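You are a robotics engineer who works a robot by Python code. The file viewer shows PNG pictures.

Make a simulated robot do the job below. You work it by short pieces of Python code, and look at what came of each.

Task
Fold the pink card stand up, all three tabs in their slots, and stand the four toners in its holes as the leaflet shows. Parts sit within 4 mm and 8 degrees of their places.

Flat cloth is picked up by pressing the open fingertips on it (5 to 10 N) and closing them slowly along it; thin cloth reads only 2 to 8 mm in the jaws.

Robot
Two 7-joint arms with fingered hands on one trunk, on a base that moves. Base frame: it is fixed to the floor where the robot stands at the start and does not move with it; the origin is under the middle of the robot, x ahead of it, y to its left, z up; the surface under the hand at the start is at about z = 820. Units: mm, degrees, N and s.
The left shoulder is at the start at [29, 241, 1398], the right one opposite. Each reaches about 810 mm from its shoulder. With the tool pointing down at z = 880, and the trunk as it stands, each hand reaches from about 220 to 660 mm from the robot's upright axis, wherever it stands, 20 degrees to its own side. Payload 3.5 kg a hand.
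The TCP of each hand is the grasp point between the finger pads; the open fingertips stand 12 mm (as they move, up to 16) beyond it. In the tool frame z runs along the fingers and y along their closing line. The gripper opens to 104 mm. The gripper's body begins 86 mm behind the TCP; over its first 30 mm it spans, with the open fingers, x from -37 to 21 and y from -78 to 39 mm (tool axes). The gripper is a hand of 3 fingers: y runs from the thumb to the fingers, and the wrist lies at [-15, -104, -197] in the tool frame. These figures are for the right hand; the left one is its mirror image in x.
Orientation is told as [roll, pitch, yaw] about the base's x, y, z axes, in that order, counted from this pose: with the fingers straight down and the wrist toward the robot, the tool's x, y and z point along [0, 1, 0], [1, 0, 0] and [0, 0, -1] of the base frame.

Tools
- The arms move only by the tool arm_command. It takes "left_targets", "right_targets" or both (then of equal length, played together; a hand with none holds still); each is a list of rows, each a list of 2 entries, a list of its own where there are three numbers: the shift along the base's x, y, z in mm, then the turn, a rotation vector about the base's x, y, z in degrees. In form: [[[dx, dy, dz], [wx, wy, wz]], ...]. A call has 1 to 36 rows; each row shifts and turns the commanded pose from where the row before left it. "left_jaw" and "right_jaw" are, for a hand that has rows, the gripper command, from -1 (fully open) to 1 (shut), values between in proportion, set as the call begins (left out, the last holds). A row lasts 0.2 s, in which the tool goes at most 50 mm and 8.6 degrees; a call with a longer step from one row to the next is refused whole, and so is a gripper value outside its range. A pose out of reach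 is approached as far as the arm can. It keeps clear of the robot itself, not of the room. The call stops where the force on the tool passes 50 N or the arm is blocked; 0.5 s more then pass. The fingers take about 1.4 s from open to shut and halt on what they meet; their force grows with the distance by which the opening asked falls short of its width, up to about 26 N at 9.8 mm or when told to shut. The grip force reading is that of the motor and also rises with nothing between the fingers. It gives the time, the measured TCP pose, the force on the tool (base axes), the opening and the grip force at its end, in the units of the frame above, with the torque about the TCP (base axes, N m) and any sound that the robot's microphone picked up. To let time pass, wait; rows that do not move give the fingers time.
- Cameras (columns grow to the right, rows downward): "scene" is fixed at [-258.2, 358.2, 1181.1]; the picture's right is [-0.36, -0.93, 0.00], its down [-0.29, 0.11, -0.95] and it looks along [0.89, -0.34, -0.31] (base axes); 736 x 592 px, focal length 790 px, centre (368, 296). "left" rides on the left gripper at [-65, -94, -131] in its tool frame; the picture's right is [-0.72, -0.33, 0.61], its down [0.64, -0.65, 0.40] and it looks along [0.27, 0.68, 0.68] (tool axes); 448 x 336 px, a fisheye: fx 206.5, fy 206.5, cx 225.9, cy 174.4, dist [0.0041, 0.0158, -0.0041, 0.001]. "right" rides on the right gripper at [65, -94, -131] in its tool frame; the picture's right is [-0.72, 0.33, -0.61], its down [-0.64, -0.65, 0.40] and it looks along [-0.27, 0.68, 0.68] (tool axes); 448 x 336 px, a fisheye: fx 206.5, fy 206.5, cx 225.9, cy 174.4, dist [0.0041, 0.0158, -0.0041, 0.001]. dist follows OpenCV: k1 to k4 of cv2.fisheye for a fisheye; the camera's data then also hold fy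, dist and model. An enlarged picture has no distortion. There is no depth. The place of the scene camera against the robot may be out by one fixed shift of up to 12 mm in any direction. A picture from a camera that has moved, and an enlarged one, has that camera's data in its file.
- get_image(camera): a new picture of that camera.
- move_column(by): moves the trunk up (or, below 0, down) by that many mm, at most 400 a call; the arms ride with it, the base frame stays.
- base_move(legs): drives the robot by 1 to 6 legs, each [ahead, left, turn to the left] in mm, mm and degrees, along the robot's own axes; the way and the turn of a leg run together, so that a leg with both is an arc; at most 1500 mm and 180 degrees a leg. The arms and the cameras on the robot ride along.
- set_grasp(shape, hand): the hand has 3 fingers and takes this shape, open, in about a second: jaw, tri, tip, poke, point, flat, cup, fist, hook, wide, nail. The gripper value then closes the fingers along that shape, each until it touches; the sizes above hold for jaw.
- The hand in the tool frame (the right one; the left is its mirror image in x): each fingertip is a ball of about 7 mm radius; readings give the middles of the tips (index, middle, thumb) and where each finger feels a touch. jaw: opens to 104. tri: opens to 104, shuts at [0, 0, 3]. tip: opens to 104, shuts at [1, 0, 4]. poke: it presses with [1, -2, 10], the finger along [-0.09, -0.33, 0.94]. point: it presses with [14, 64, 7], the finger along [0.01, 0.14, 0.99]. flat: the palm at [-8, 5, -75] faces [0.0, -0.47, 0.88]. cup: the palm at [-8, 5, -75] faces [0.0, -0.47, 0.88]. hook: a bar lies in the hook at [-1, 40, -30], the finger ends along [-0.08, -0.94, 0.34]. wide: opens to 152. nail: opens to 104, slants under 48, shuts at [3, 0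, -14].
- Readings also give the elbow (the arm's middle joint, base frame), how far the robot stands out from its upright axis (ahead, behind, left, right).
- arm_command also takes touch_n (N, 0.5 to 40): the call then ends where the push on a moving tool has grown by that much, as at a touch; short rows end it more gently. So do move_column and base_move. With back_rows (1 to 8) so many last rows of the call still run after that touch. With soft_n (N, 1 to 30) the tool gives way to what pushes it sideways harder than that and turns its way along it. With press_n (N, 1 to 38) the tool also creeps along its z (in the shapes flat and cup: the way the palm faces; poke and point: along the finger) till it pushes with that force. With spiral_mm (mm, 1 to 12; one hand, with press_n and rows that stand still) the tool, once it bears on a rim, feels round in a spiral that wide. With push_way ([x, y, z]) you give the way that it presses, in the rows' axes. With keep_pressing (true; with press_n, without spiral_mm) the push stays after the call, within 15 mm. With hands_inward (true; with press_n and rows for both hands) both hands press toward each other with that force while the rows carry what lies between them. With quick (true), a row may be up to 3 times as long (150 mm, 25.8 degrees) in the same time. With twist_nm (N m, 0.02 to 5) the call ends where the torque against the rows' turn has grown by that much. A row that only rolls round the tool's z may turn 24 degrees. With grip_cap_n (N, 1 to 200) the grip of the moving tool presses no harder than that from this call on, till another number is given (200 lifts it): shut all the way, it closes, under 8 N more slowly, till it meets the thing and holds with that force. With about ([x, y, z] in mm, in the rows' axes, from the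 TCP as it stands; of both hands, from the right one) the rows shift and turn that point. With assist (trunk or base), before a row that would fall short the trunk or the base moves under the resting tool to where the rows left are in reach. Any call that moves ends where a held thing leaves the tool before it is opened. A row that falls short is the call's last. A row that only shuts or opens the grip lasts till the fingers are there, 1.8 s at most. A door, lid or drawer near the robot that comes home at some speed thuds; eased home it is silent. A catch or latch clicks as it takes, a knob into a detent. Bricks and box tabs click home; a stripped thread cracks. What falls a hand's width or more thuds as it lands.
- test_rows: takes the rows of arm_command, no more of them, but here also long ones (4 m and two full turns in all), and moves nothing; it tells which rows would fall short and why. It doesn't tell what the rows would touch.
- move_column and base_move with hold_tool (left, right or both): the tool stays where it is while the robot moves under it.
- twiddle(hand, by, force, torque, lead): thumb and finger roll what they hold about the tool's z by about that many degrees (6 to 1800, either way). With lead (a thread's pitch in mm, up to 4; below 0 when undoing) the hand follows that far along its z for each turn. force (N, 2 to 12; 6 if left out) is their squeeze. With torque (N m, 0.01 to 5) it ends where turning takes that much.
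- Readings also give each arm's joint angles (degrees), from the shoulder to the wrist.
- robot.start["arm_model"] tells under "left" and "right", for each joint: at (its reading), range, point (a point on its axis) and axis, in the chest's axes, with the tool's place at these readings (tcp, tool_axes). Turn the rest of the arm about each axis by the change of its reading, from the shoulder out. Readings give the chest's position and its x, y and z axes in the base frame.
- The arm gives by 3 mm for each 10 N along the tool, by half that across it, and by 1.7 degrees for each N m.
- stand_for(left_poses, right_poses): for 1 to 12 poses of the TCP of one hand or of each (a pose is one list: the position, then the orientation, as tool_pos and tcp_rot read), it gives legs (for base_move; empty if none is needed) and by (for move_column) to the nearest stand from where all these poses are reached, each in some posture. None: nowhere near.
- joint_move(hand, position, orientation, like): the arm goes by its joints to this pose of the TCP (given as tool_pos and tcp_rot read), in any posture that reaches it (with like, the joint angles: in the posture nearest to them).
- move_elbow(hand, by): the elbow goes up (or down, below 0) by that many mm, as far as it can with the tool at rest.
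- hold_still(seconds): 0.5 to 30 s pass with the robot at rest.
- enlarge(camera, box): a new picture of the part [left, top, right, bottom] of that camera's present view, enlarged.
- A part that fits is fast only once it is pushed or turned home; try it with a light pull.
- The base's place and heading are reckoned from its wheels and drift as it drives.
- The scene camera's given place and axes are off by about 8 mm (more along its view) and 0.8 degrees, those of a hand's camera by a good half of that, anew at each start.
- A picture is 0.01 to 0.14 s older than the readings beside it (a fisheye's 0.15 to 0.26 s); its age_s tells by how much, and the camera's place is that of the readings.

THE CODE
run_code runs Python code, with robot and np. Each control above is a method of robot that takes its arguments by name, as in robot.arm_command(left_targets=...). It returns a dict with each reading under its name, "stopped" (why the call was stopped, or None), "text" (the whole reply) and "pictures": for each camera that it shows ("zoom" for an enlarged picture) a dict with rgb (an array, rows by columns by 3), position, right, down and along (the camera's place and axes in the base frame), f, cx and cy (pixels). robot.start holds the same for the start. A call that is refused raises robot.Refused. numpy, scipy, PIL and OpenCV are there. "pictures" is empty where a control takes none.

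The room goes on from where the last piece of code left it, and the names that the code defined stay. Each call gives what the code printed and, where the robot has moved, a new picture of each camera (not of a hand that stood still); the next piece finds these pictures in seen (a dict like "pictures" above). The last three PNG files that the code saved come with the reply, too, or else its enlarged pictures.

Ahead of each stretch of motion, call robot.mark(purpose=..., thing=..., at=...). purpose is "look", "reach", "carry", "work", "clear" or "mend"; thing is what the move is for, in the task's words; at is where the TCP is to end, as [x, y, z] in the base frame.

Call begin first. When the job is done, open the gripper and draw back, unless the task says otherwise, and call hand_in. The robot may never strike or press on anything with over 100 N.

Request:
begin()

```text
The code runs in /workdir/runs/start0.
time_s: 0.0
left_tool_pos: [343.4, 288.7, 1114.5]
left_tcp_rot: [0.1, 0.0, 0.0]
left_force: [-0.1, 0.0, -0.1]
left_ft_torque: [0.01, 0.01, -0.01]
left_finger_gap: 103.7
left_grasp_force: 0.1
left_shape: jaw
left_fingertips: [[-6.0, 57.5, 3.3], [11.4, 59.3, 4.1], [0.1, -58.9, 1.7]]
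left_joint angles: [-2.9, 39.7, 1.2, 143.7, 29.7, -94.6, 30.5]
left_elbow: [40.3, 434.2, 1164.3]
right_tool_pos: [528.7, -89.8, 1128.5]
right_tcp_rot: [0.0, 0.1, -0.1]
right_force: [0.1, -0.3, 0.5]
right_ft_torque: [0.02, 0.0, -0.01]
right_finger_gap: 103.5
right_grasp_force: 0.0
right_shape: jaw
right_fingertips: [[6.0, 58.0, 2.7], [-11.4, 58.7, 5.1], [-0.8, -59.2, 2.7]]
right_joint angles: [46.5, 13.3, -42.6, 97.9, 15.3, -94.7, 43.3]
right_elbow: [252.8, -292.5, 1203.6]
trunk travel left (down, up): [-493.0, 261.0]
robot x, y, heading: [0.7, -1.2, 0.2]
stands out: [605.0, 240.0, 508.0, 360.0]
chest position: [9.8, -0.8, 1399.7]
chest axes: [[0.9997, 0.0, -0.0246], [0.0, 1.0, 0.0], [0.0246, 0.0, 0.9997]]
at 0 s; pictures: scene, right, left
```

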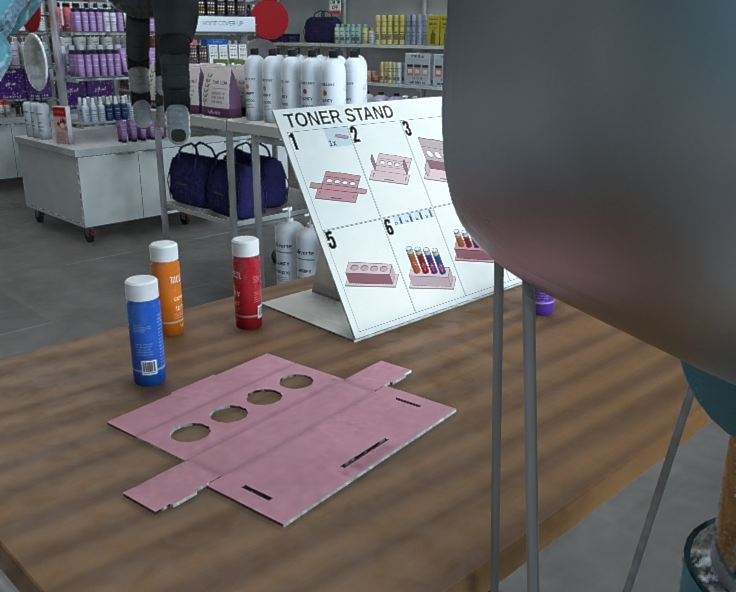

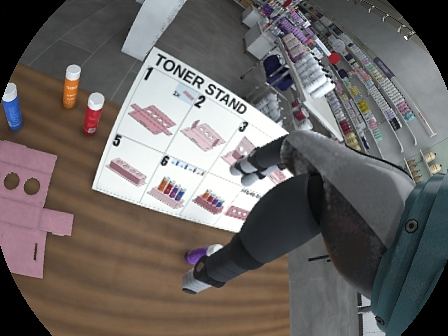

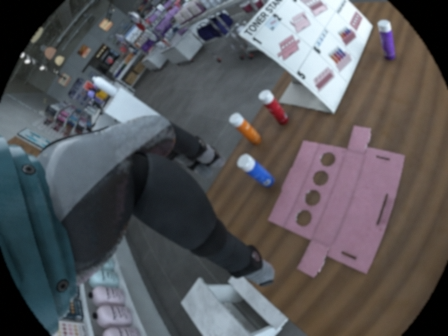

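```python
from PIL import Image
print(robot.start.keys())
print(robot.start['arm_model'])
for k,p in robot.start['pictures'].items():
    print(k,{a:b for a,b in p.items() if a!='rgb'})
r=robot.enlarge(camera='scene',box=[265,90,525,345]); 
z=r['pictures']['zoom']; print({a:b for a,b in z.items() if a!='rgb'}, z['rgb'].shape)
Image.fromarray(z['rgb']).save('a.png')
r=robot.enlarge(camera='right',box=[85,40,305,245]); Image.fromarray(r['pictures']['zoom']['rgb']).save('b.png')
r=robot.enlarge(camera='scene',box=[95,320,475,540]); Image.fromarray(r['pictures']['zoom']['rgb']).save('c.png')
```

```text
dict_keys(['stopped', 'text', 'time_s', 'left_tool_pos', 'left_tcp_rot', 'left_force', 'left_ft_torque', 'left_finger_gap', 'left_grasp_force', 'left_shape', 'left_fingertips', 'left_joint angles', 'left_elbow', 'right_tool_pos', 'right_tcp_rot', 'right_force', 'right_ft_torque', 'right_finger_gap', 'right_grasp_force', 'right_shape', 'right_fingertips', 'right_joint angles', 'right_elbow', 'trunk travel left (down, up)', 'robot x, y, heading', 'stands out', 'chest position', 'chest axes', 'pictures', 'arm_model'])
{'left': {'at': [-2.92, 39.74, 1.2, 143.67, 29.7, -94.59, 30.47], 'range': [[-66.0, 170.0], [-23.0, 147.0], [-147.0, 147.0], [2.0, 144.0], [-164.0, 164.0], [-115.0, 115.0], [-172.0, 172.0]], 'point': [[20.0, 173.5, 0.0], [20.0, 240.5, 0.0], [16.5, 298.4, -69.5], [36.9, 433.8, -232.7], [114.9, 400.0, -193.5], [232.9, 304.3, -80.6], [267.1, 304.3, -123.7]], 'axis': [[0.0, -1.0, 0.0], [0.9987, 0.0, -0.0509], [0.0392, -0.6393, 0.768], [-0.0116, -0.7688, -0.6394], [-0.6234, 0.5055, -0.5965], [-0.3974, -0.8619, -0.315], [-0.6214, 0.0001, 0.7835]], 'slides': [False, False, False, False, False, False, False], 'tcp': [342.2, 289.2, -275.2], 'tool_axes': [[0.0001, 1.0, 0.0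], [0.9997, -0.0001, 0.0247], [0.0247, 0.0, -0.9997]]}, 'right': {'at': [46.5, 13.3, -42.63, 97.9, 15.31, -94.72, 43.33], 'range': [[-66.0, 170.0], [-23.0, 147.0], [-147.0, 147.0], [2.0, 144.0], [-164.0, 164.0], [-115.0, 115.0], [-172.0, 172.0]], 'point': [[20.0, -173.5, 0.0], [20.0, -240.5, 0.0], [83.9, -261.3, -60.6], [250.7, -291.0, -189.8], [319.3, -234.0, -161.3], [417.1, -104.4, -63.9], [451.2, -104.4, -107.0]], 'axis': [[0.0, -1.0, 0.0], [-0.6883, 0.0, -0.7254], [0.706, -0.2301, -0.6698], [0.3433, -0.716, 0.6078], [0.5166, 0.6844, 0.5145], [0.5383, -0.7269, 0.4265], [0.6211, 0.0001, -0.7837]], 'slides': [False, False, False, False, False, False, False], 'tcp': [526.3, -89.3, -258.6], 'tool_axes': [[-0.0007, 1.0, -0.0004], [0.9997, 0.0007, 0.0244], [0.0244, -0.0004, -0.9997]]}}
scene {'position': array([-258.2,  358.2, 1181.1]), 'right': array([-0.3583, -0.9336,  0.    ]), 'down': array([-0.2906,  0.1115, -0.9503]), 'along': array([ 0.8872, -0.3405, -0.3113]), 'f': 790.0, 'cx': 368.0, 'cy': 296.0, 'age_s': 0.052}
right {'position': array([ 435.3,  -24.4, 1258.6]), 'right': array([ 0.3268, -0.7196,  0.6127]), 'down': array([-0.6527, -0.6407, -0.4043]), 'along': array([ 0.6835, -0.2677, -0.679 ]), 'f': 206.5, 'cx': 225.9, 'cy': 174.4, 'fy': 206.5, 'dist': array([ 0.0041,  0.0158, -0.0041,  0.001 ]), 'model': 'fisheye', 'age_s': 0.222}
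left {'position': array([ 251.1,  224. , 1248.2]), 'right': array([-0.3251, -0.7181, -0.6152]), 'down': array([-0.6515,  0.6417, -0.4047]), 'along': array([ 0.6854,  0.2693, -0.6765]), 'f': 206.5, 'cx': 225.9, 'cy': 174.4, 'fy': 206.5, 'dist': array([ 0.0041,  0.0158, -0.0041,  0.001 ]), 'model': 'fisheye', 'age_s': 0.158}
{'position': array([-258.2,  358.2, 1181.1]), 'right': array([-0.3583, -0.9336,  0.    ]), 'down': array([-0.2906,  0.1115, -0.9503]), 'along': array([ 0.8872, -0.3405, -0.3113]), 'f': 1834.1, 'cx': 305.3, 'cy': 478.2, 'age_s': 0.052} (592, 736, 3)
at 0 s; pictures: a.png, b.png, c.png
```

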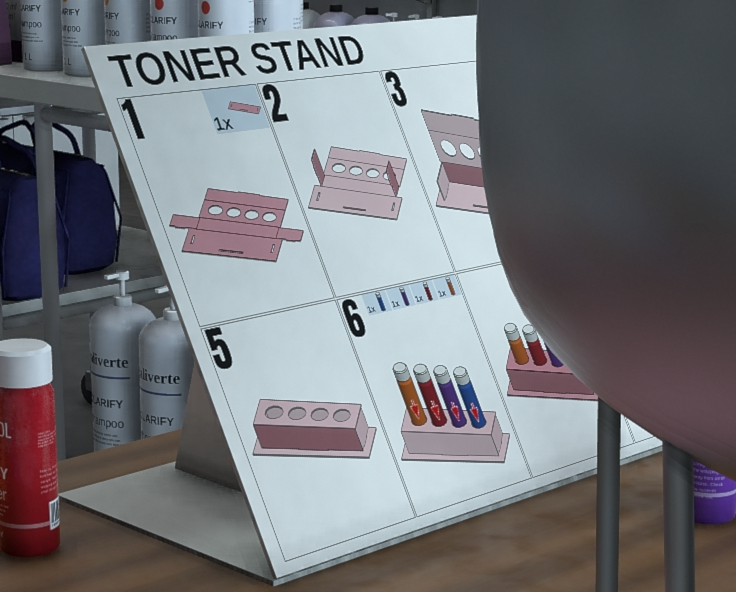

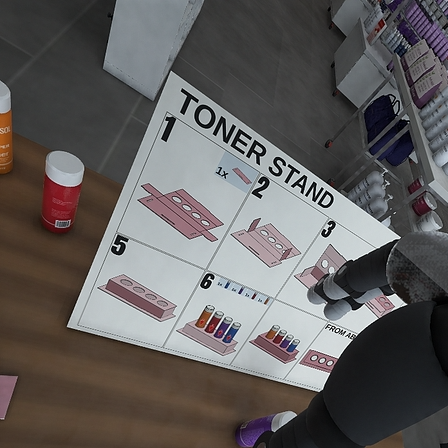

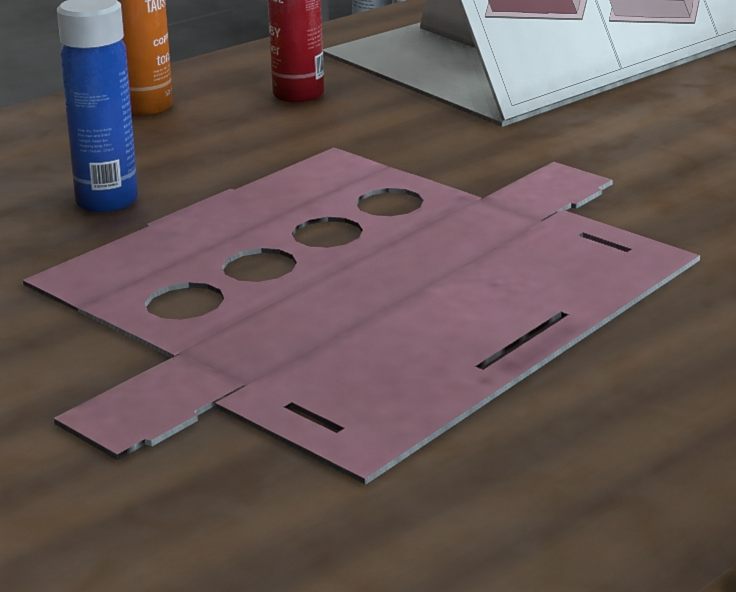

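```python
def zoom(cam,box,fn=None,scale=1):
    r=robot.enlarge(camera=cam,box=[int(b) for b in box]); z=r['pictures']['zoom']
    if fn:
        im=Image.fromarray(z['rgb'])
        if scale!=1: im=im.resize((int(im.width*scale),int(im.height*scale)),Image.LANCZOS)
        im.save(fn)
    return z
z=zoom('left',[245,0,385,110],'a.png',2)
z=zoom('scene',[345,120,468,218],'b.png')
z=zoom('right',[205,110,290,185],'c.png',2)
```

```text
at 0 s; pictures: a.png, b.png, c.png
```

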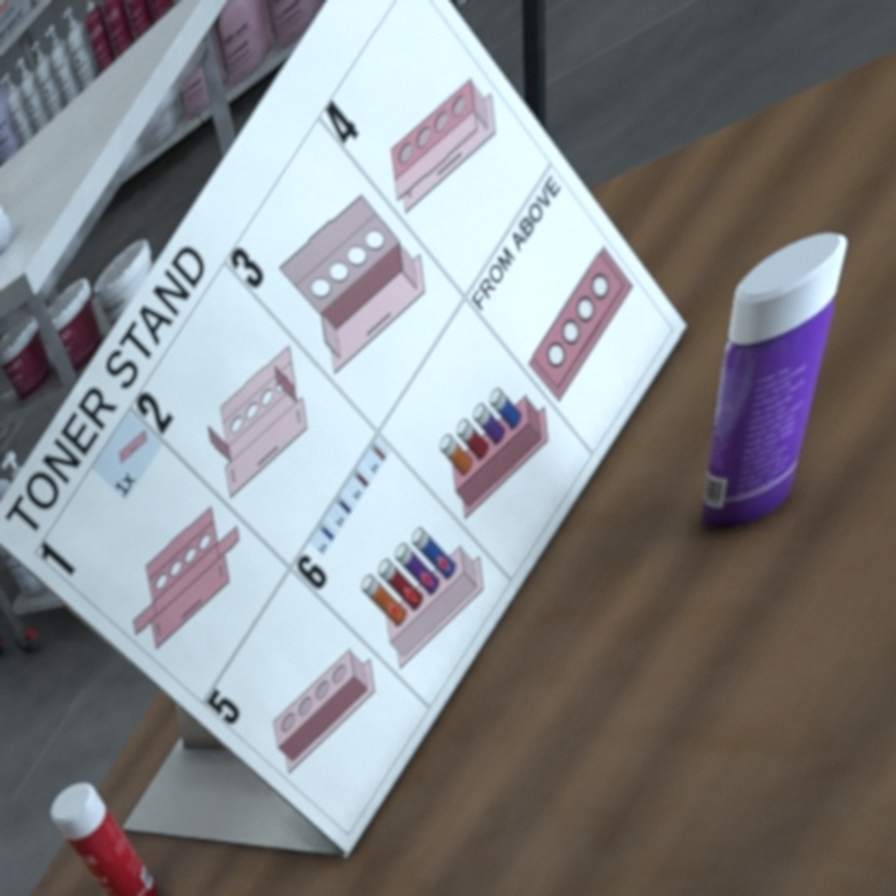

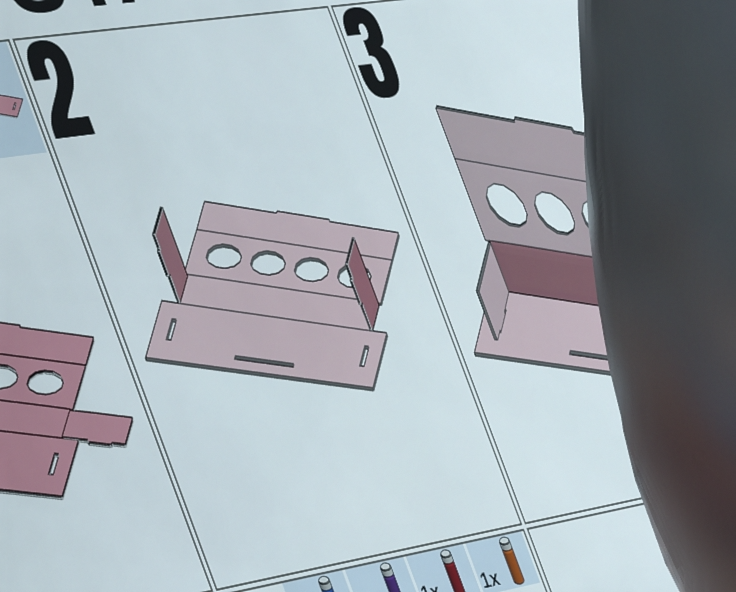

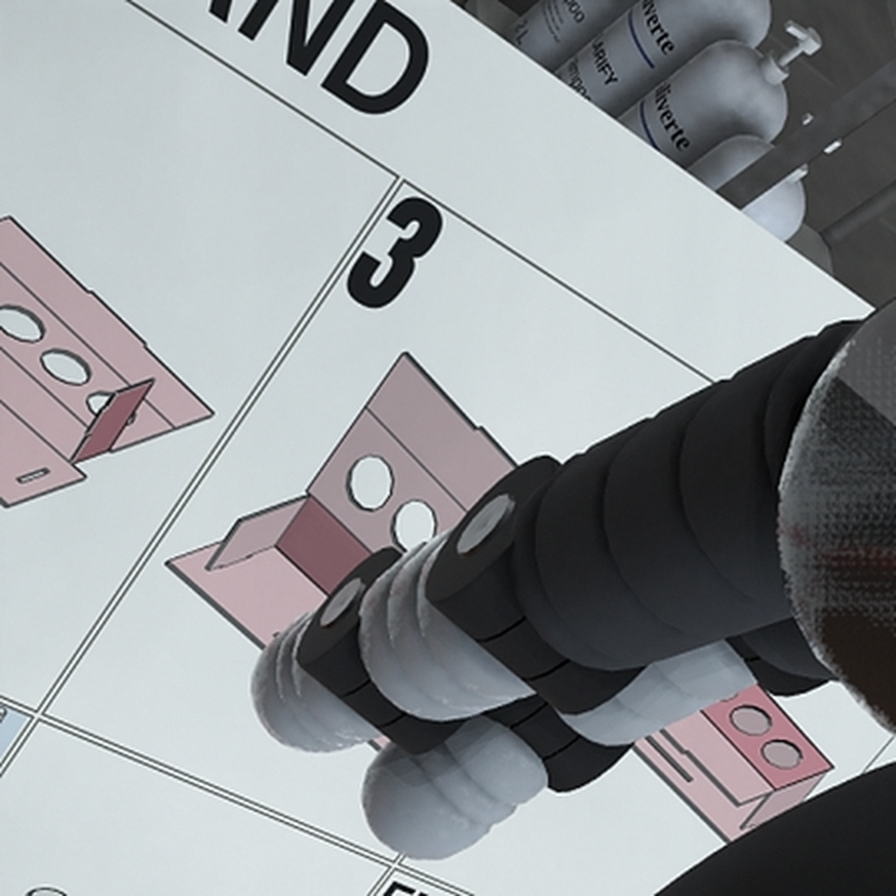

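```python
z=zoom('right',[185,170,265,235],'a.png',2)
z=zoom('scene',[375,200,498,298],'b.png')
z=zoom('left',[255,105,415,290],'c.png',2)
```

```text
at 0 s; pictures: a.png, b.png, c.png
```

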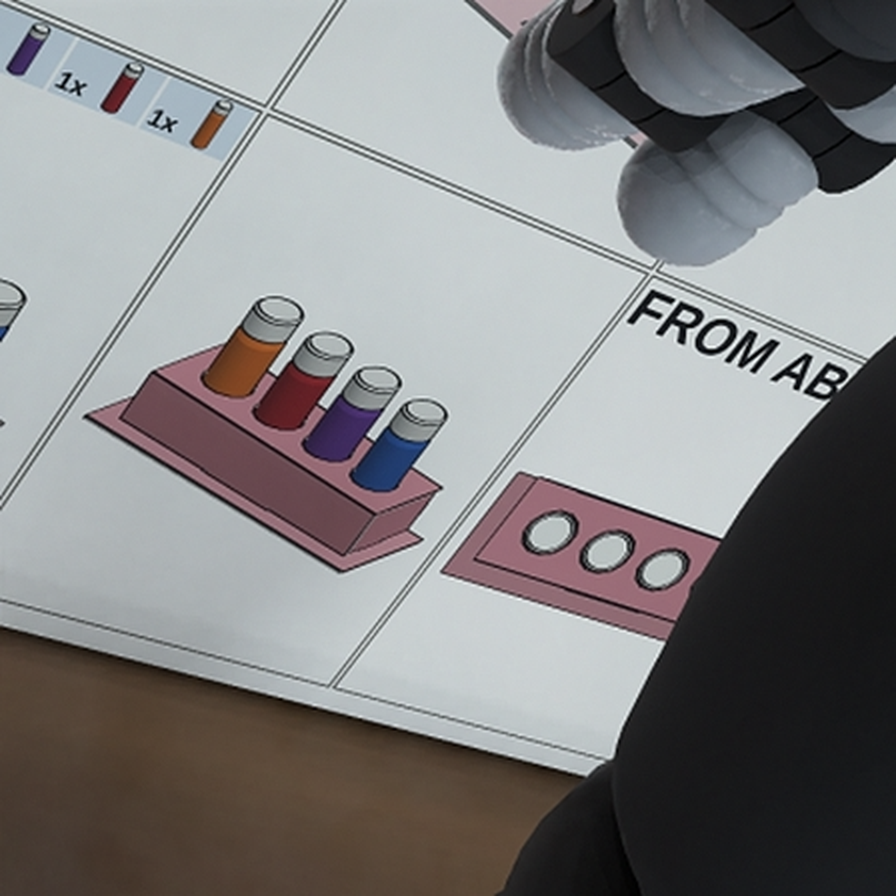

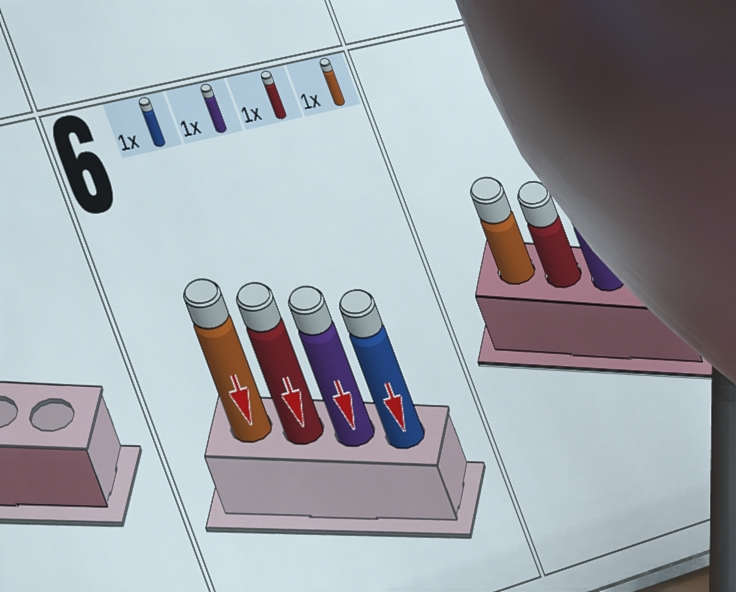

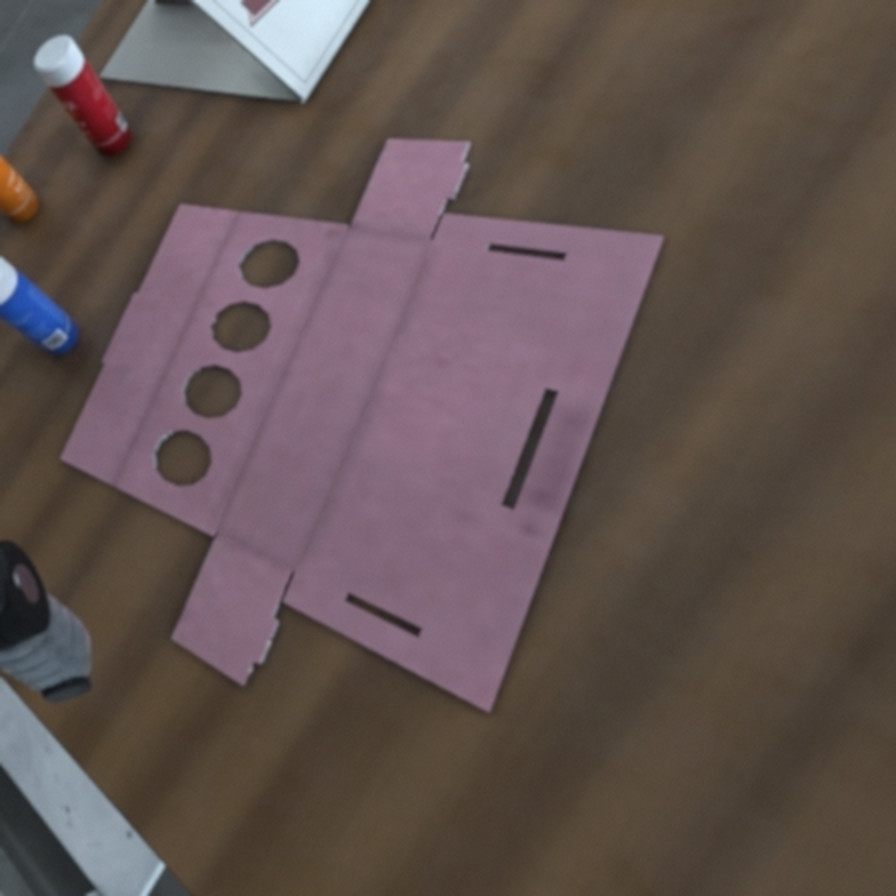

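```python
import cv2
np.set_printoptions(precision=1,suppress=True,linewidth=160)
def ray(p,u,v):
    if p.get('model')=='fisheye':
        K=np.array([[p['f'],0,p['cx']],[0,p['fy'],p['cy']],[0,0,1]])
        xd=(u-p['cx'])/p['f']; yd=(v-p['cy'])/p['fy']; td=np.hypot(xd,yd); t=td; k=p['dist']
        for i in range(20):
            f=t*(1+k[0]*t**2+k[1]*t**4+k[2]*t**6+k[3]*t**8)-td
            t-=f/(1+3*k[0]*t**2+5*k[1]*t**4+7*k[2]*t**6+9*k[3]*t**8)
        s=np.sin(t)/max(td,1e-9)
        d=np.array(p['right'])*xd*s+np.array(p['down'])*yd*s+np.array(p['along'])*np.cos(t)
    else:
        d=np.array(p['right'])*(u-p['cx'])/p['f']+np.array(p['down'])*(v-p['cy'])/p['f']+np.array(p['along'])
    return np.array(p['position'],float),d/np.linalg.norm(d)
def onz(p,u,v,z):
    o,d=ray(p,u,v); return o+d*(z-o[2])/d[2]
def proj(p,X):
    X=np.array(X,float)-p['position']; x,y,z=X@p['right'],X@p['down'],X@p['along']
    if p.get('model')=='fisheye':
        r=np.hypot(x,y); t=np.arctan2(r,z); k=p['dist']; td=t*(1+k[0]*t**2+k[1]*t**4+k[2]*t**6+k[3]*t**8)
        return np.array([p['cx']+p['f']*td*x/r,p['cy']+p['fy']*td*y/r])
    return np.array([p['cx']+p['f']*x/z,p['cy']+p['f']*y/z])
def tri(rays):
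    A=np.zeros((3,3));b=np.zeros(3)
    for o,d in rays:
        M=np.eye(3)-np.outer(d,d);A+=M;b+=M@o
    X=np.linalg.solve(A,b)
    return X,[float(np.linalg.norm(np.cross(X-o,d))) for o,d in rays]
S0=zoom('scene',[95,320,475,540])
L0=zoom('left',[255,105,415,290])
R0=zoom('right',[0,120,130,300],'a.png',2)
print({a:b for a,b in L0.items() if a!='rgb'},L0['rgb'].shape)
S1=zoom('scene',[100,420,290,540],'b.png')
S2=zoom('scene',[310,340,470,480],'c.png')
pts={'baseFL':((366,479),(491,712)),'baseFR':((699,255),(663,236)),'farL':((24,283),(62,459)),'farR':((334,148),(181,205)),'wingL_far':((55,418),(172,637)),'wingR_far':((555,162),(388,139))}
for k,(a,b) in pts.items():
    X,e=tri([ray(S0,*a),ray(L0,b[0]/2,b[1]/2)])
    print(k,X,e,onz(S0,*a,823),onz(L0,b[0]/2,b[1]/2,823))
```

```text
{'position': array([ 251.1,  224. , 1248.2]), 'right': array([-0.3, -0.7, -0.6]), 'down': array([-0.7,  0.6, -0.4]), 'along': array([ 0.7,  0.3, -0.7]), 'f': 318.2, 'cx': -36.9, 'cy': 156.9, 'age_s': 0.158} (448, 448, 3)
baseFL [247.9 233.  828.6] [0.5093160266457033, 0.5093160266457329] [255.8 230.5 823. ] [248.  233.7 823. ]
baseFR [371.9  23.9 831.5] [0.699893209162218, 0.6998932091623397] [387.4  15.  823. ] [374.5  20.6 823. ]
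farL [469.2 346.8 828.5] [0.4070893125669561, 0.4070893125669793] [481. 347. 823.] [471.9 348.  823. ]
farR [575.5 162.3 833. ] [0.57744045718577, 0.5774404571857316] [599.7 157.3 823. ] [583.2 160.3 823. ]
wingL_far [336.9 343.  828.7] [0.039143924162605065, 0.03914392416259321] [346.5 342.8 823. ] [338.1 344.7 823. ]
wingR_far [509.2  47.7 832.6] [0.43938817267799285, 0.43938817267793157] [530.5  38.6 823. ] [515.2  44.1 823. ]
at 0 s; pictures: a.png, b.png, c.png
```

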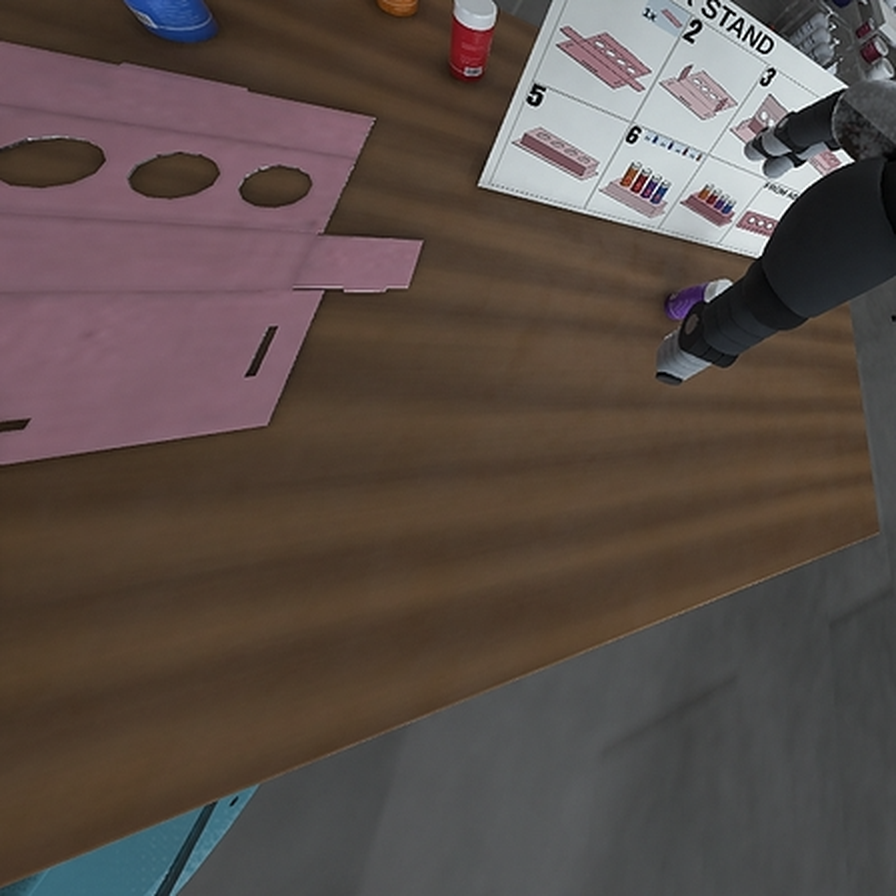

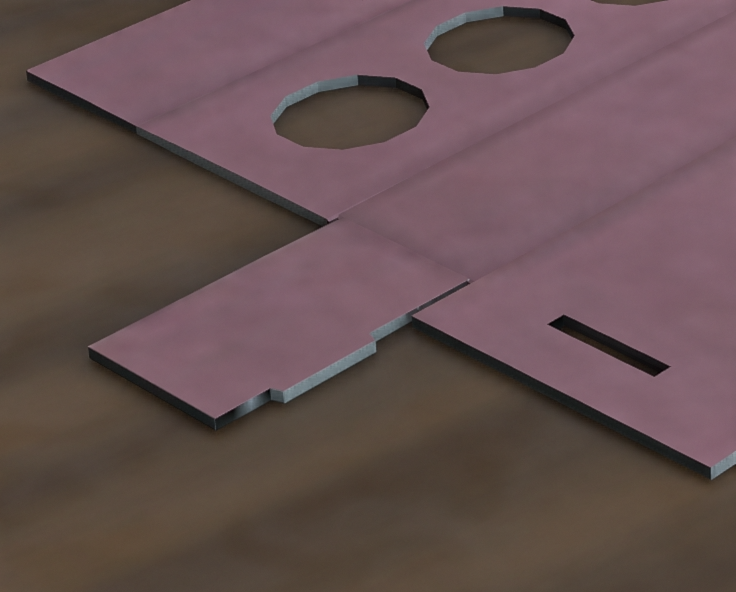

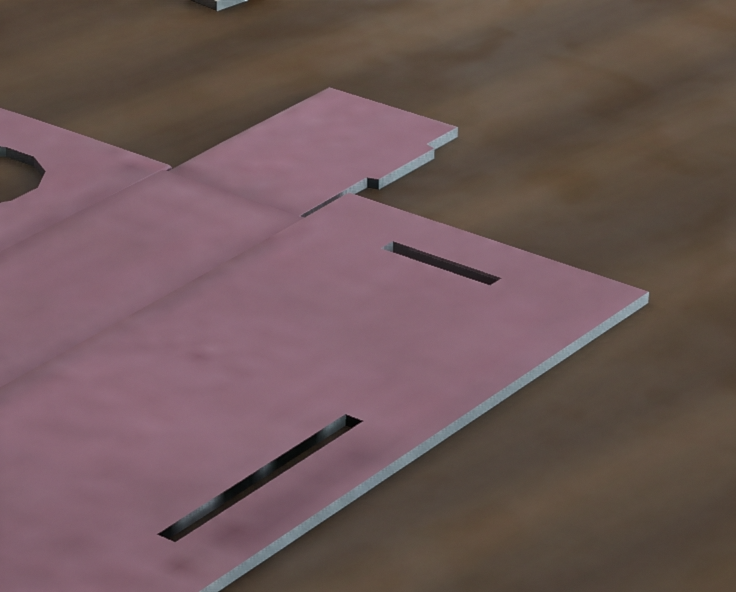

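```python
def projN(p,X):
    X=np.array(X,float)-p['position']; x,y,z=X@p['right'],X@p['down'],X@p['along']
    if p.get('model')=='fisheye':
        r=np.hypot(x,y); t=np.arctan2(r,z); k=p['dist']; td=t*(1+k[0]*t**2+k[1]*t**4+k[2]*t**6+k[3]*t**8)
        return p['cx']+p['f']*td*x/r,p['cy']+p['fy']*td*y/r
    return p['cx']+p['f']*x/z,p['cy']+p['f']*y/z
def topview(p,z,c,ang,urange,vrange,s=2,grid=20):
    # u: to the right (as seen from the robot), v: away
    a=np.radians(ang); ev=np.array([np.cos(a),np.sin(a),0]); eu=np.array([np.sin(a),-np.cos(a),0])
    us=np.arange(urange[0],urange[1],1/s); vs=np.arange(vrange[1],vrange[0],-1/s)
    U,V=np.meshgrid(us,vs)
    X=np.array([c[0],c[1],z])+U[...,None]*eu+V[...,None]*ev
    mu,mv=projN(p,X)
    im=cv2.remap(p['rgb'],mu.astype(np.float32),mv.astype(np.float32),cv2.INTER_CUBIC).copy()
    if grid:
        for u in range(int(np.ceil(urange[0]/grid))*grid,urange[1],grid):
            x=int((u-urange[0])*s); cv2.line(im,(x,0),(x,8),(255,255,0),1); cv2.putText(im,str(u),(x-10,20),0,0.33,(255,255,0),1)
        for v in range(int(np.ceil(vrange[0]/grid))*grid,vrange[1],grid):
            y=int((vrange[1]-v)*s); cv2.line(im,(0,y),(8,y),(255,255,0),1); cv2.putText(im,str(v),(10,y+4),0,0.33,(255,255,0),1)
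    return im
Image.fromarray(topview(L0,826,(310,128),30.5,(-200,200),(-20,280),2.5)).save('a.png')
Image.fromarray(topview(S0,830,(310,128),30.5,(-200,200),(-20,280),2.5)).save('b.png')
R1=zoom('right',[0,135,85,285],'c.png',2)
print({a:b for a,b in R1.items() if a!='rgb'})
```

```text
{'position': array([ 435.3,  -24.4, 1258.6]), 'right': array([ 0.3, -0.7,  0.6]), 'down': array([-0.7, -0.6, -0.4]), 'along': array([ 0.7, -0.3, -0.7]), 'f': 181.3, 'cx': 388.6, 'cy': 59.0, 'age_s': 0.222}
at 0 s; pictures: a.png, b.png, c.png
```

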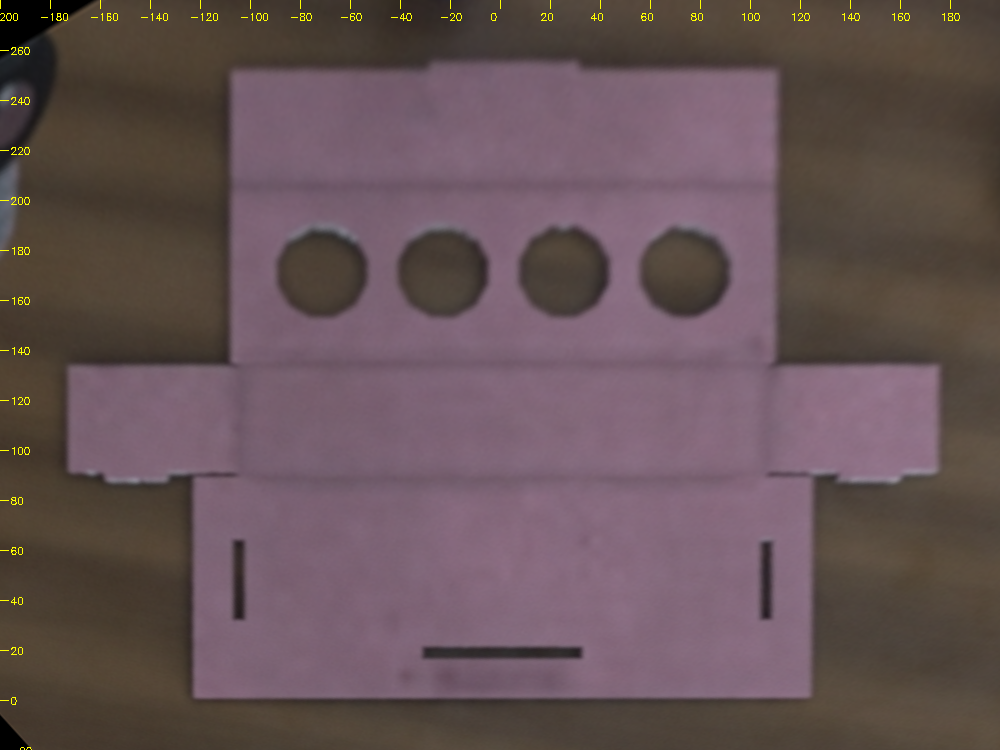

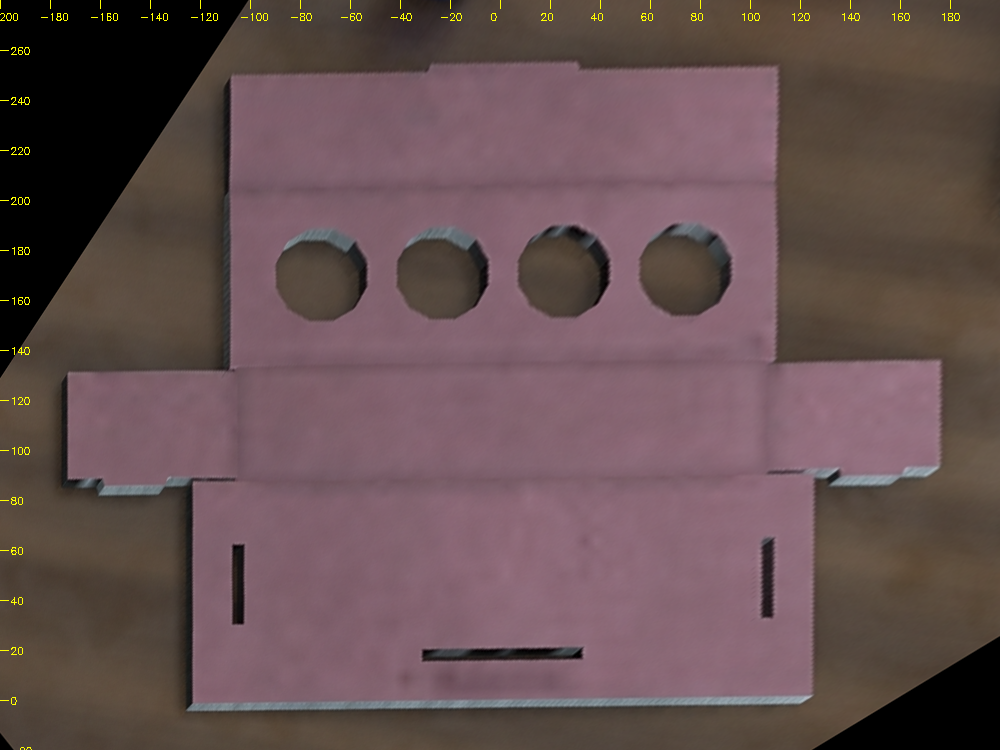

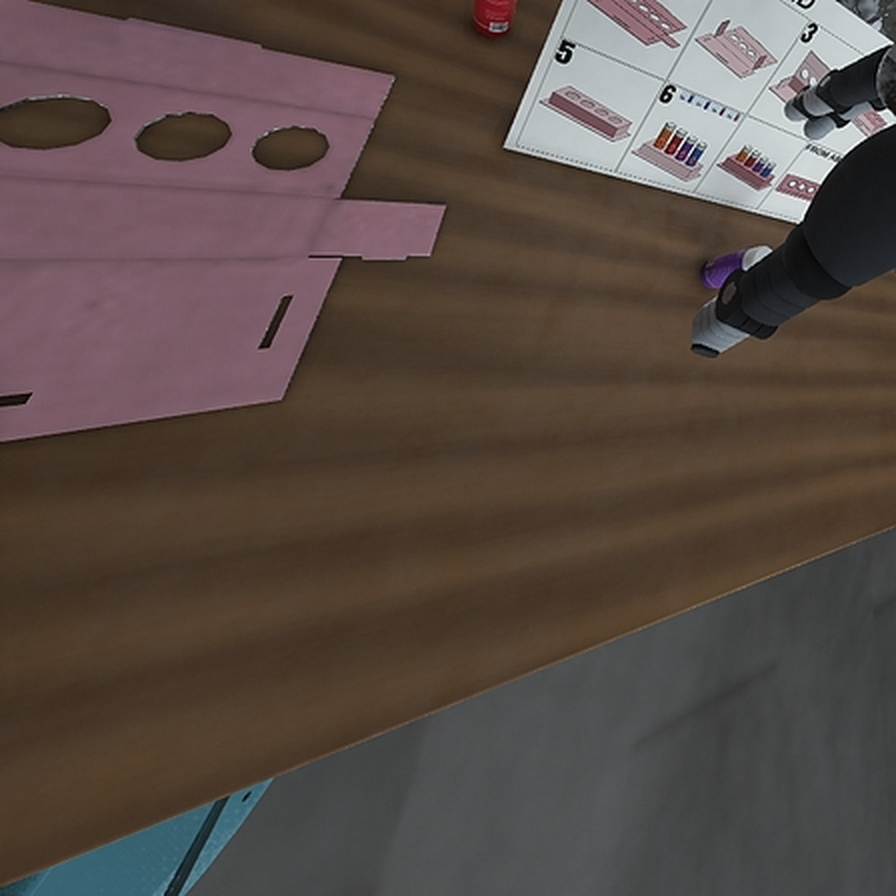

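```python
S3=zoom('scene',[115,455,225,525],'a.png',1.5)
S4=zoom('scene',[335,345,425,405],'b.png',1.5)
S5=zoom('scene',[100,345,290,450],'c.png',1.5)
```

```text
at 0 s; pictures: a.png, b.png, c.png
```

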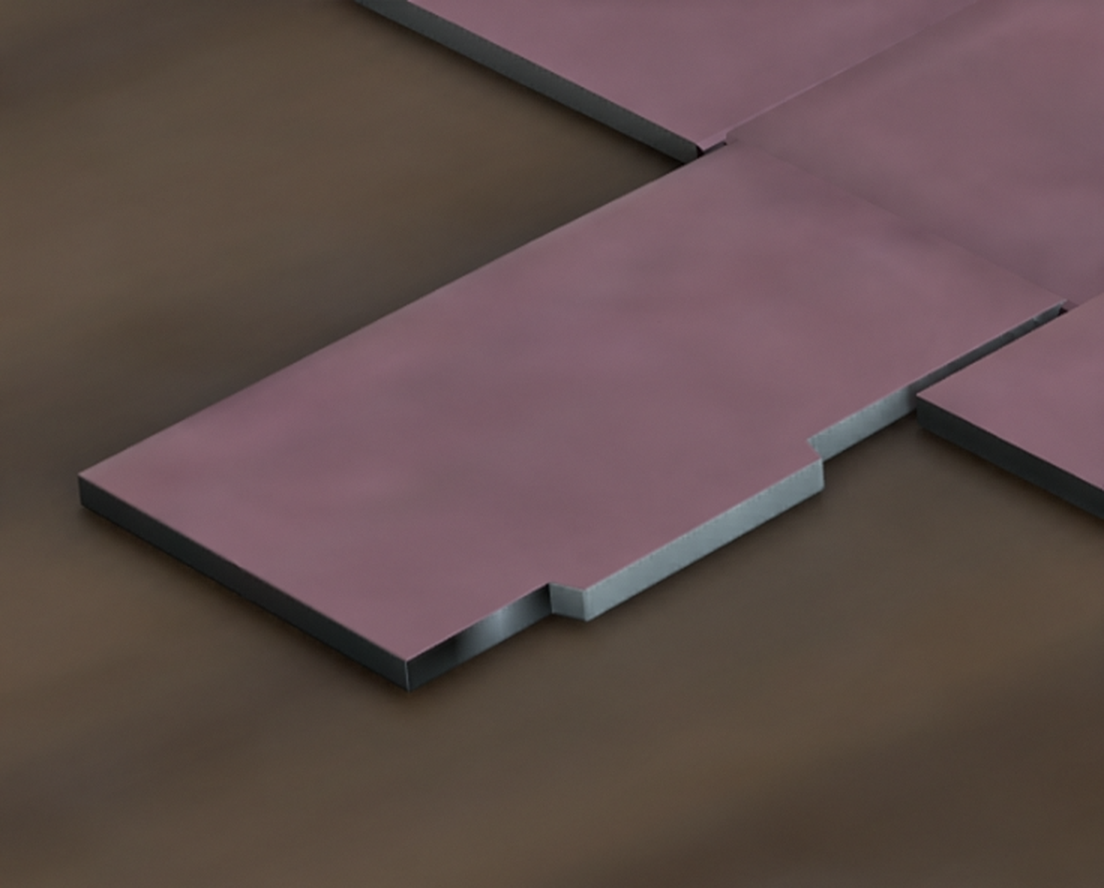

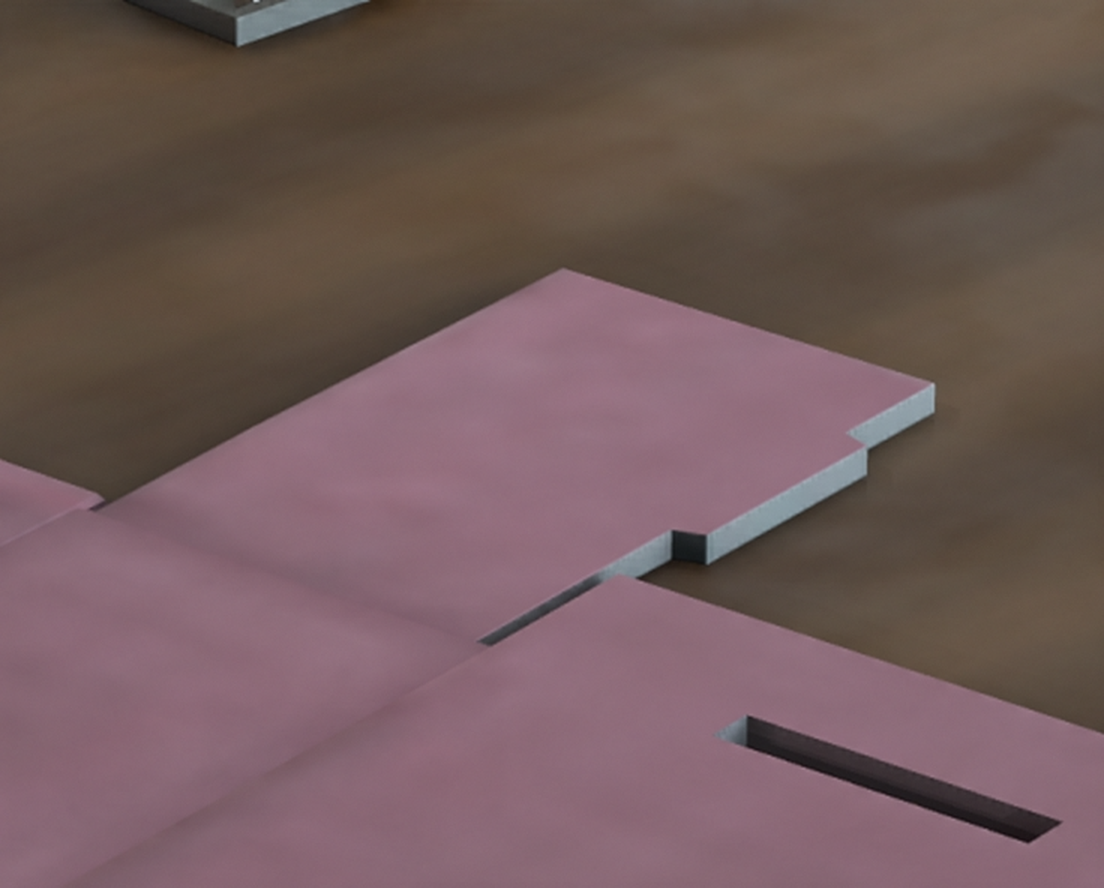

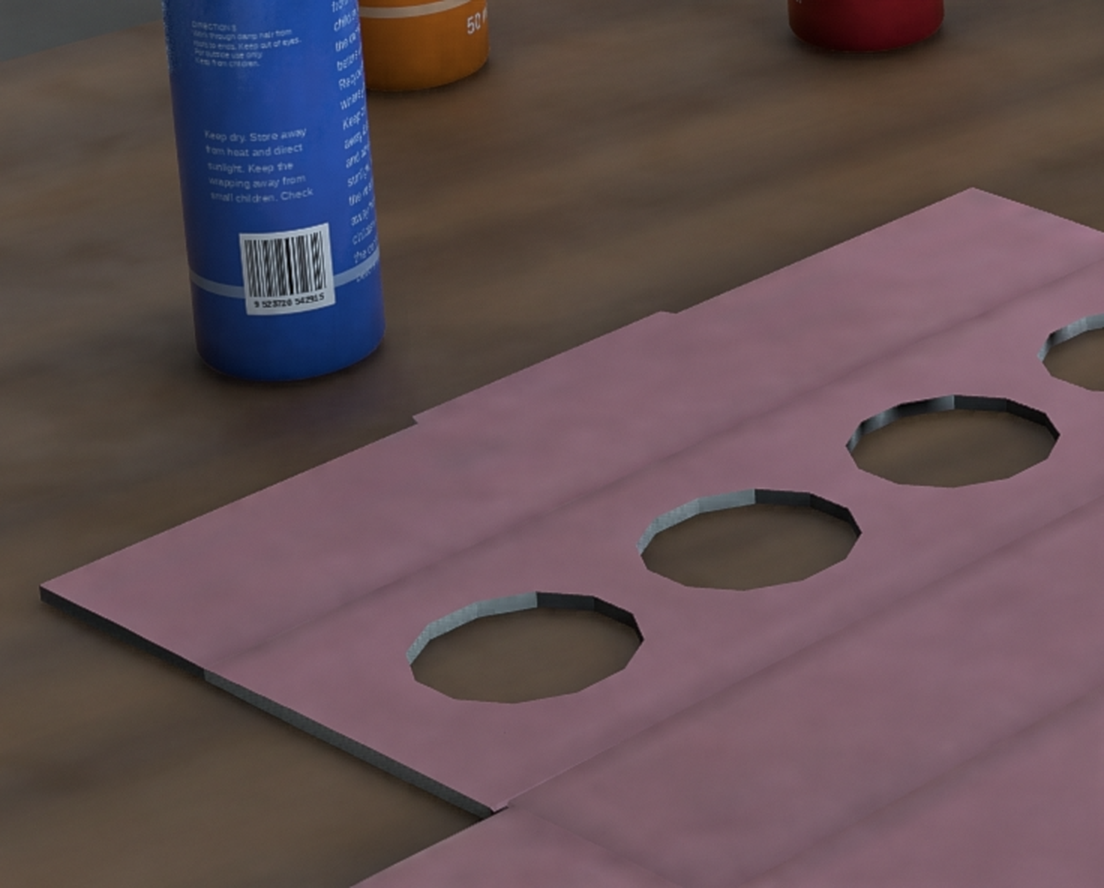

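```python
P0=robot.start['pictures']
def topxy(p,z,xr,yr,s=1):
    xs=np.arange(xr[1],xr[0],-1/s); ys=np.arange(yr[1],yr[0],-1/s)
    Y,X=np.meshgrid(ys,xs); W=np.stack([X,Y,np.full_like(X,z)],-1)
    mu,mv=projN(p,W); im=cv2.remap(p['rgb'],mu.astype(np.float32),mv.astype(np.float32),cv2.INTER_CUBIC).copy()
    for x in range(int(np.ceil(xr[0]/100))*100,xr[1],100):
        r=int((xr[1]-x)*s); cv2.line(im,(0,r),(im.shape[1],r),(120,120,0),1); cv2.putText(im,'x%d'%x,(2,r-2),0,0.4,(255,255,0),1)
    for y in range(int(np.ceil(yr[0]/100))*100,yr[1],100):
        c=int((yr[1]-y)*s); cv2.line(im,(c,0),(c,im.shape[0]),(120,120,0),1); cv2.putText(im,'y%d'%y,(c+2,12),0,0.4,(255,255,0),1)
    return im
for n,k in zip('abc',['scene','left','right']):
    Image.fromarray(topxy(P0[k],823,(0,900),(-600,600),0.9)).save(n+'.png')
```

```text
at 0 s; pictures: a.png, b.png, c.png
```

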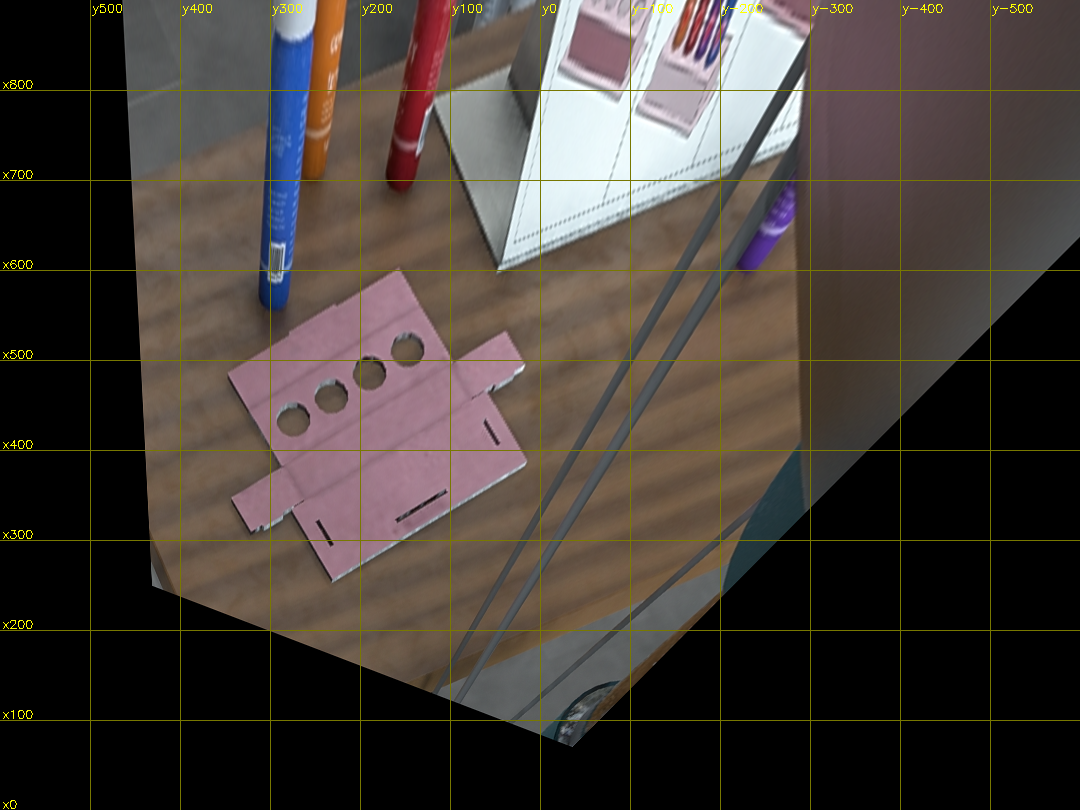

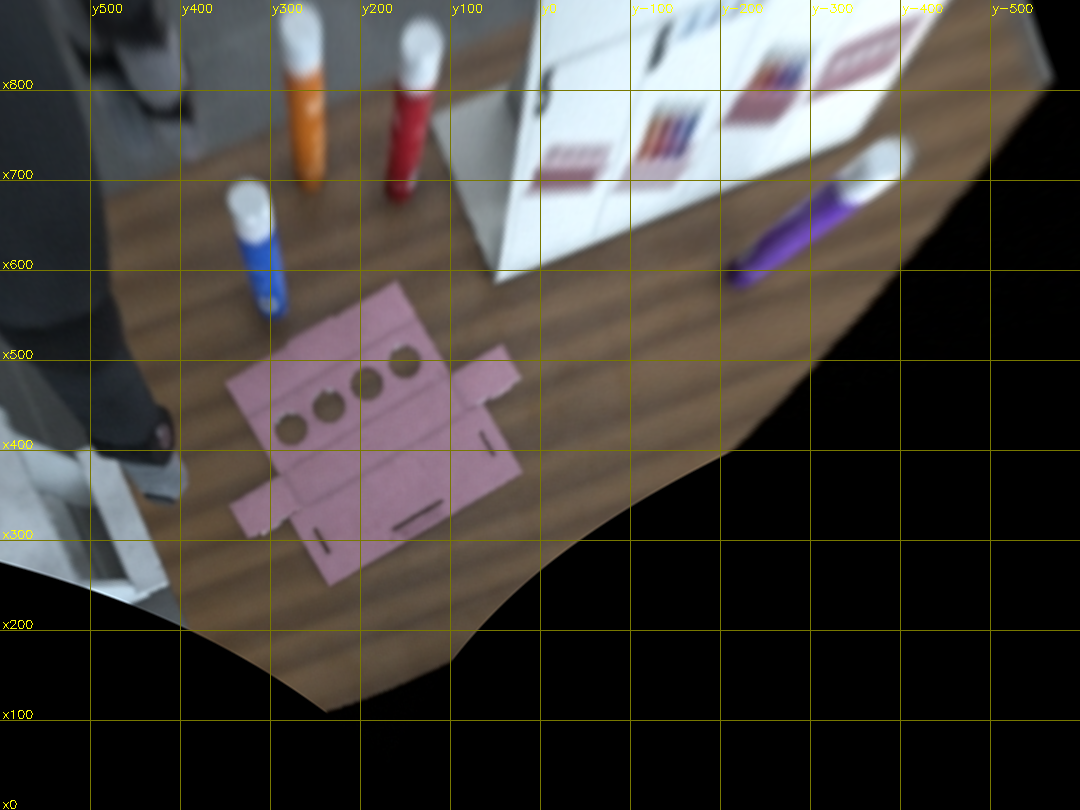

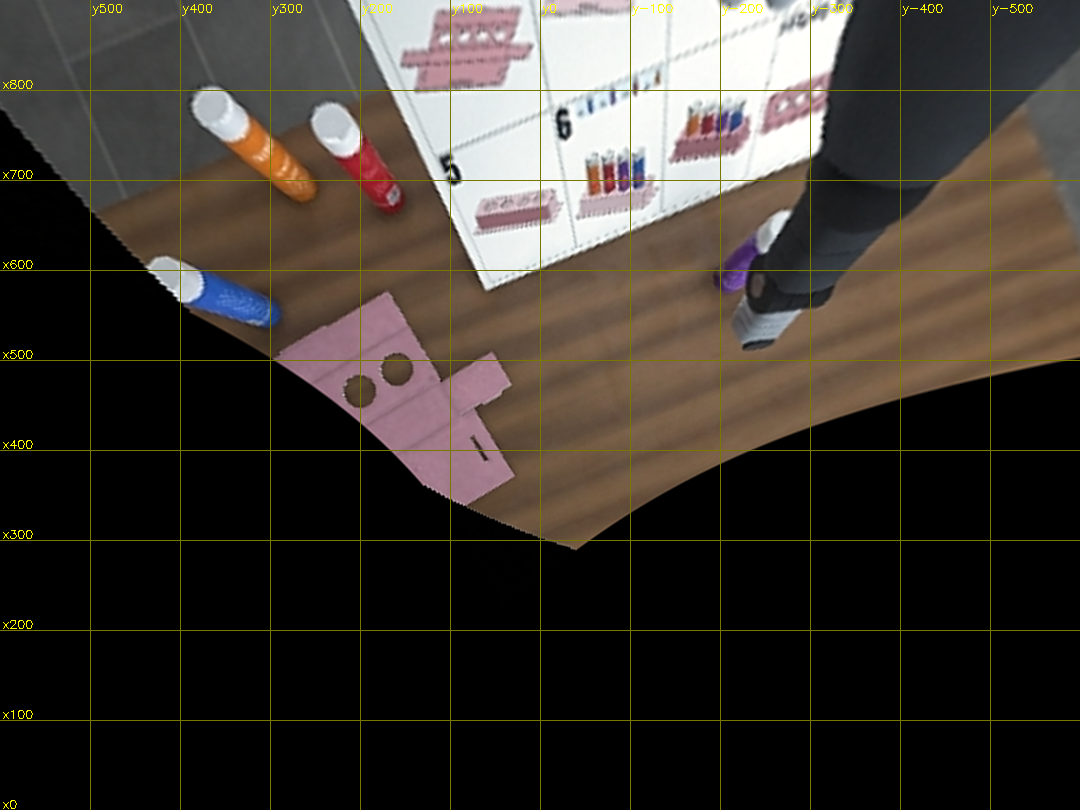

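```python
from scipy.spatial.transform import Rotation as Rot
from scipy.optimize import least_squares
from scipy.ndimage import map_coordinates, gaussian_filter1d
R0m=np.array([[0,1,0],[1,0,0],[0,0,-1.]]).T
def rpy2R(r): return Rot.from_euler('xyz',r,degrees=True).as_matrix()@R0m
def R2rpy(R): return Rot.from_matrix(R@R0m.T).as_euler('xyz',degrees=True)
ST=robot.start
VIEWS=[]
def addview(cam,p,st=None,tag=''):
    st=st or ST
    d=dict(p); d['cam']=cam; d['tag']=tag
    if cam!='scene': d['tp']=np.array(st[cam+'_tool_pos'],float); d['tR']=rpy2R(st[cam+'_tcp_rot'])
    VIEWS.append(d); return d
for b in ([260,130,345,215],[325,115,410,200],[262,195,347,280],[320,190,405,275]):
    addview('left',zoom('left',b),tag='start')
for b in ([0,135,65,200],[0,195,78,280]):
    addview('right',zoom('right',b),tag='start')
for b in ([100,380,290,530],[190,340,350,460],[300,345,465,478],[190,420,350,540]):
    addview('scene',zoom('scene',b),tag='start')
ims=[v['rgb'] for v in VIEWS[:6]]
Image.fromarray(np.vstack([np.hstack(ims[:3]),np.hstack(ims[3:])])).save('a.png')
```

```text
at 0 s; pictures: a.png
```

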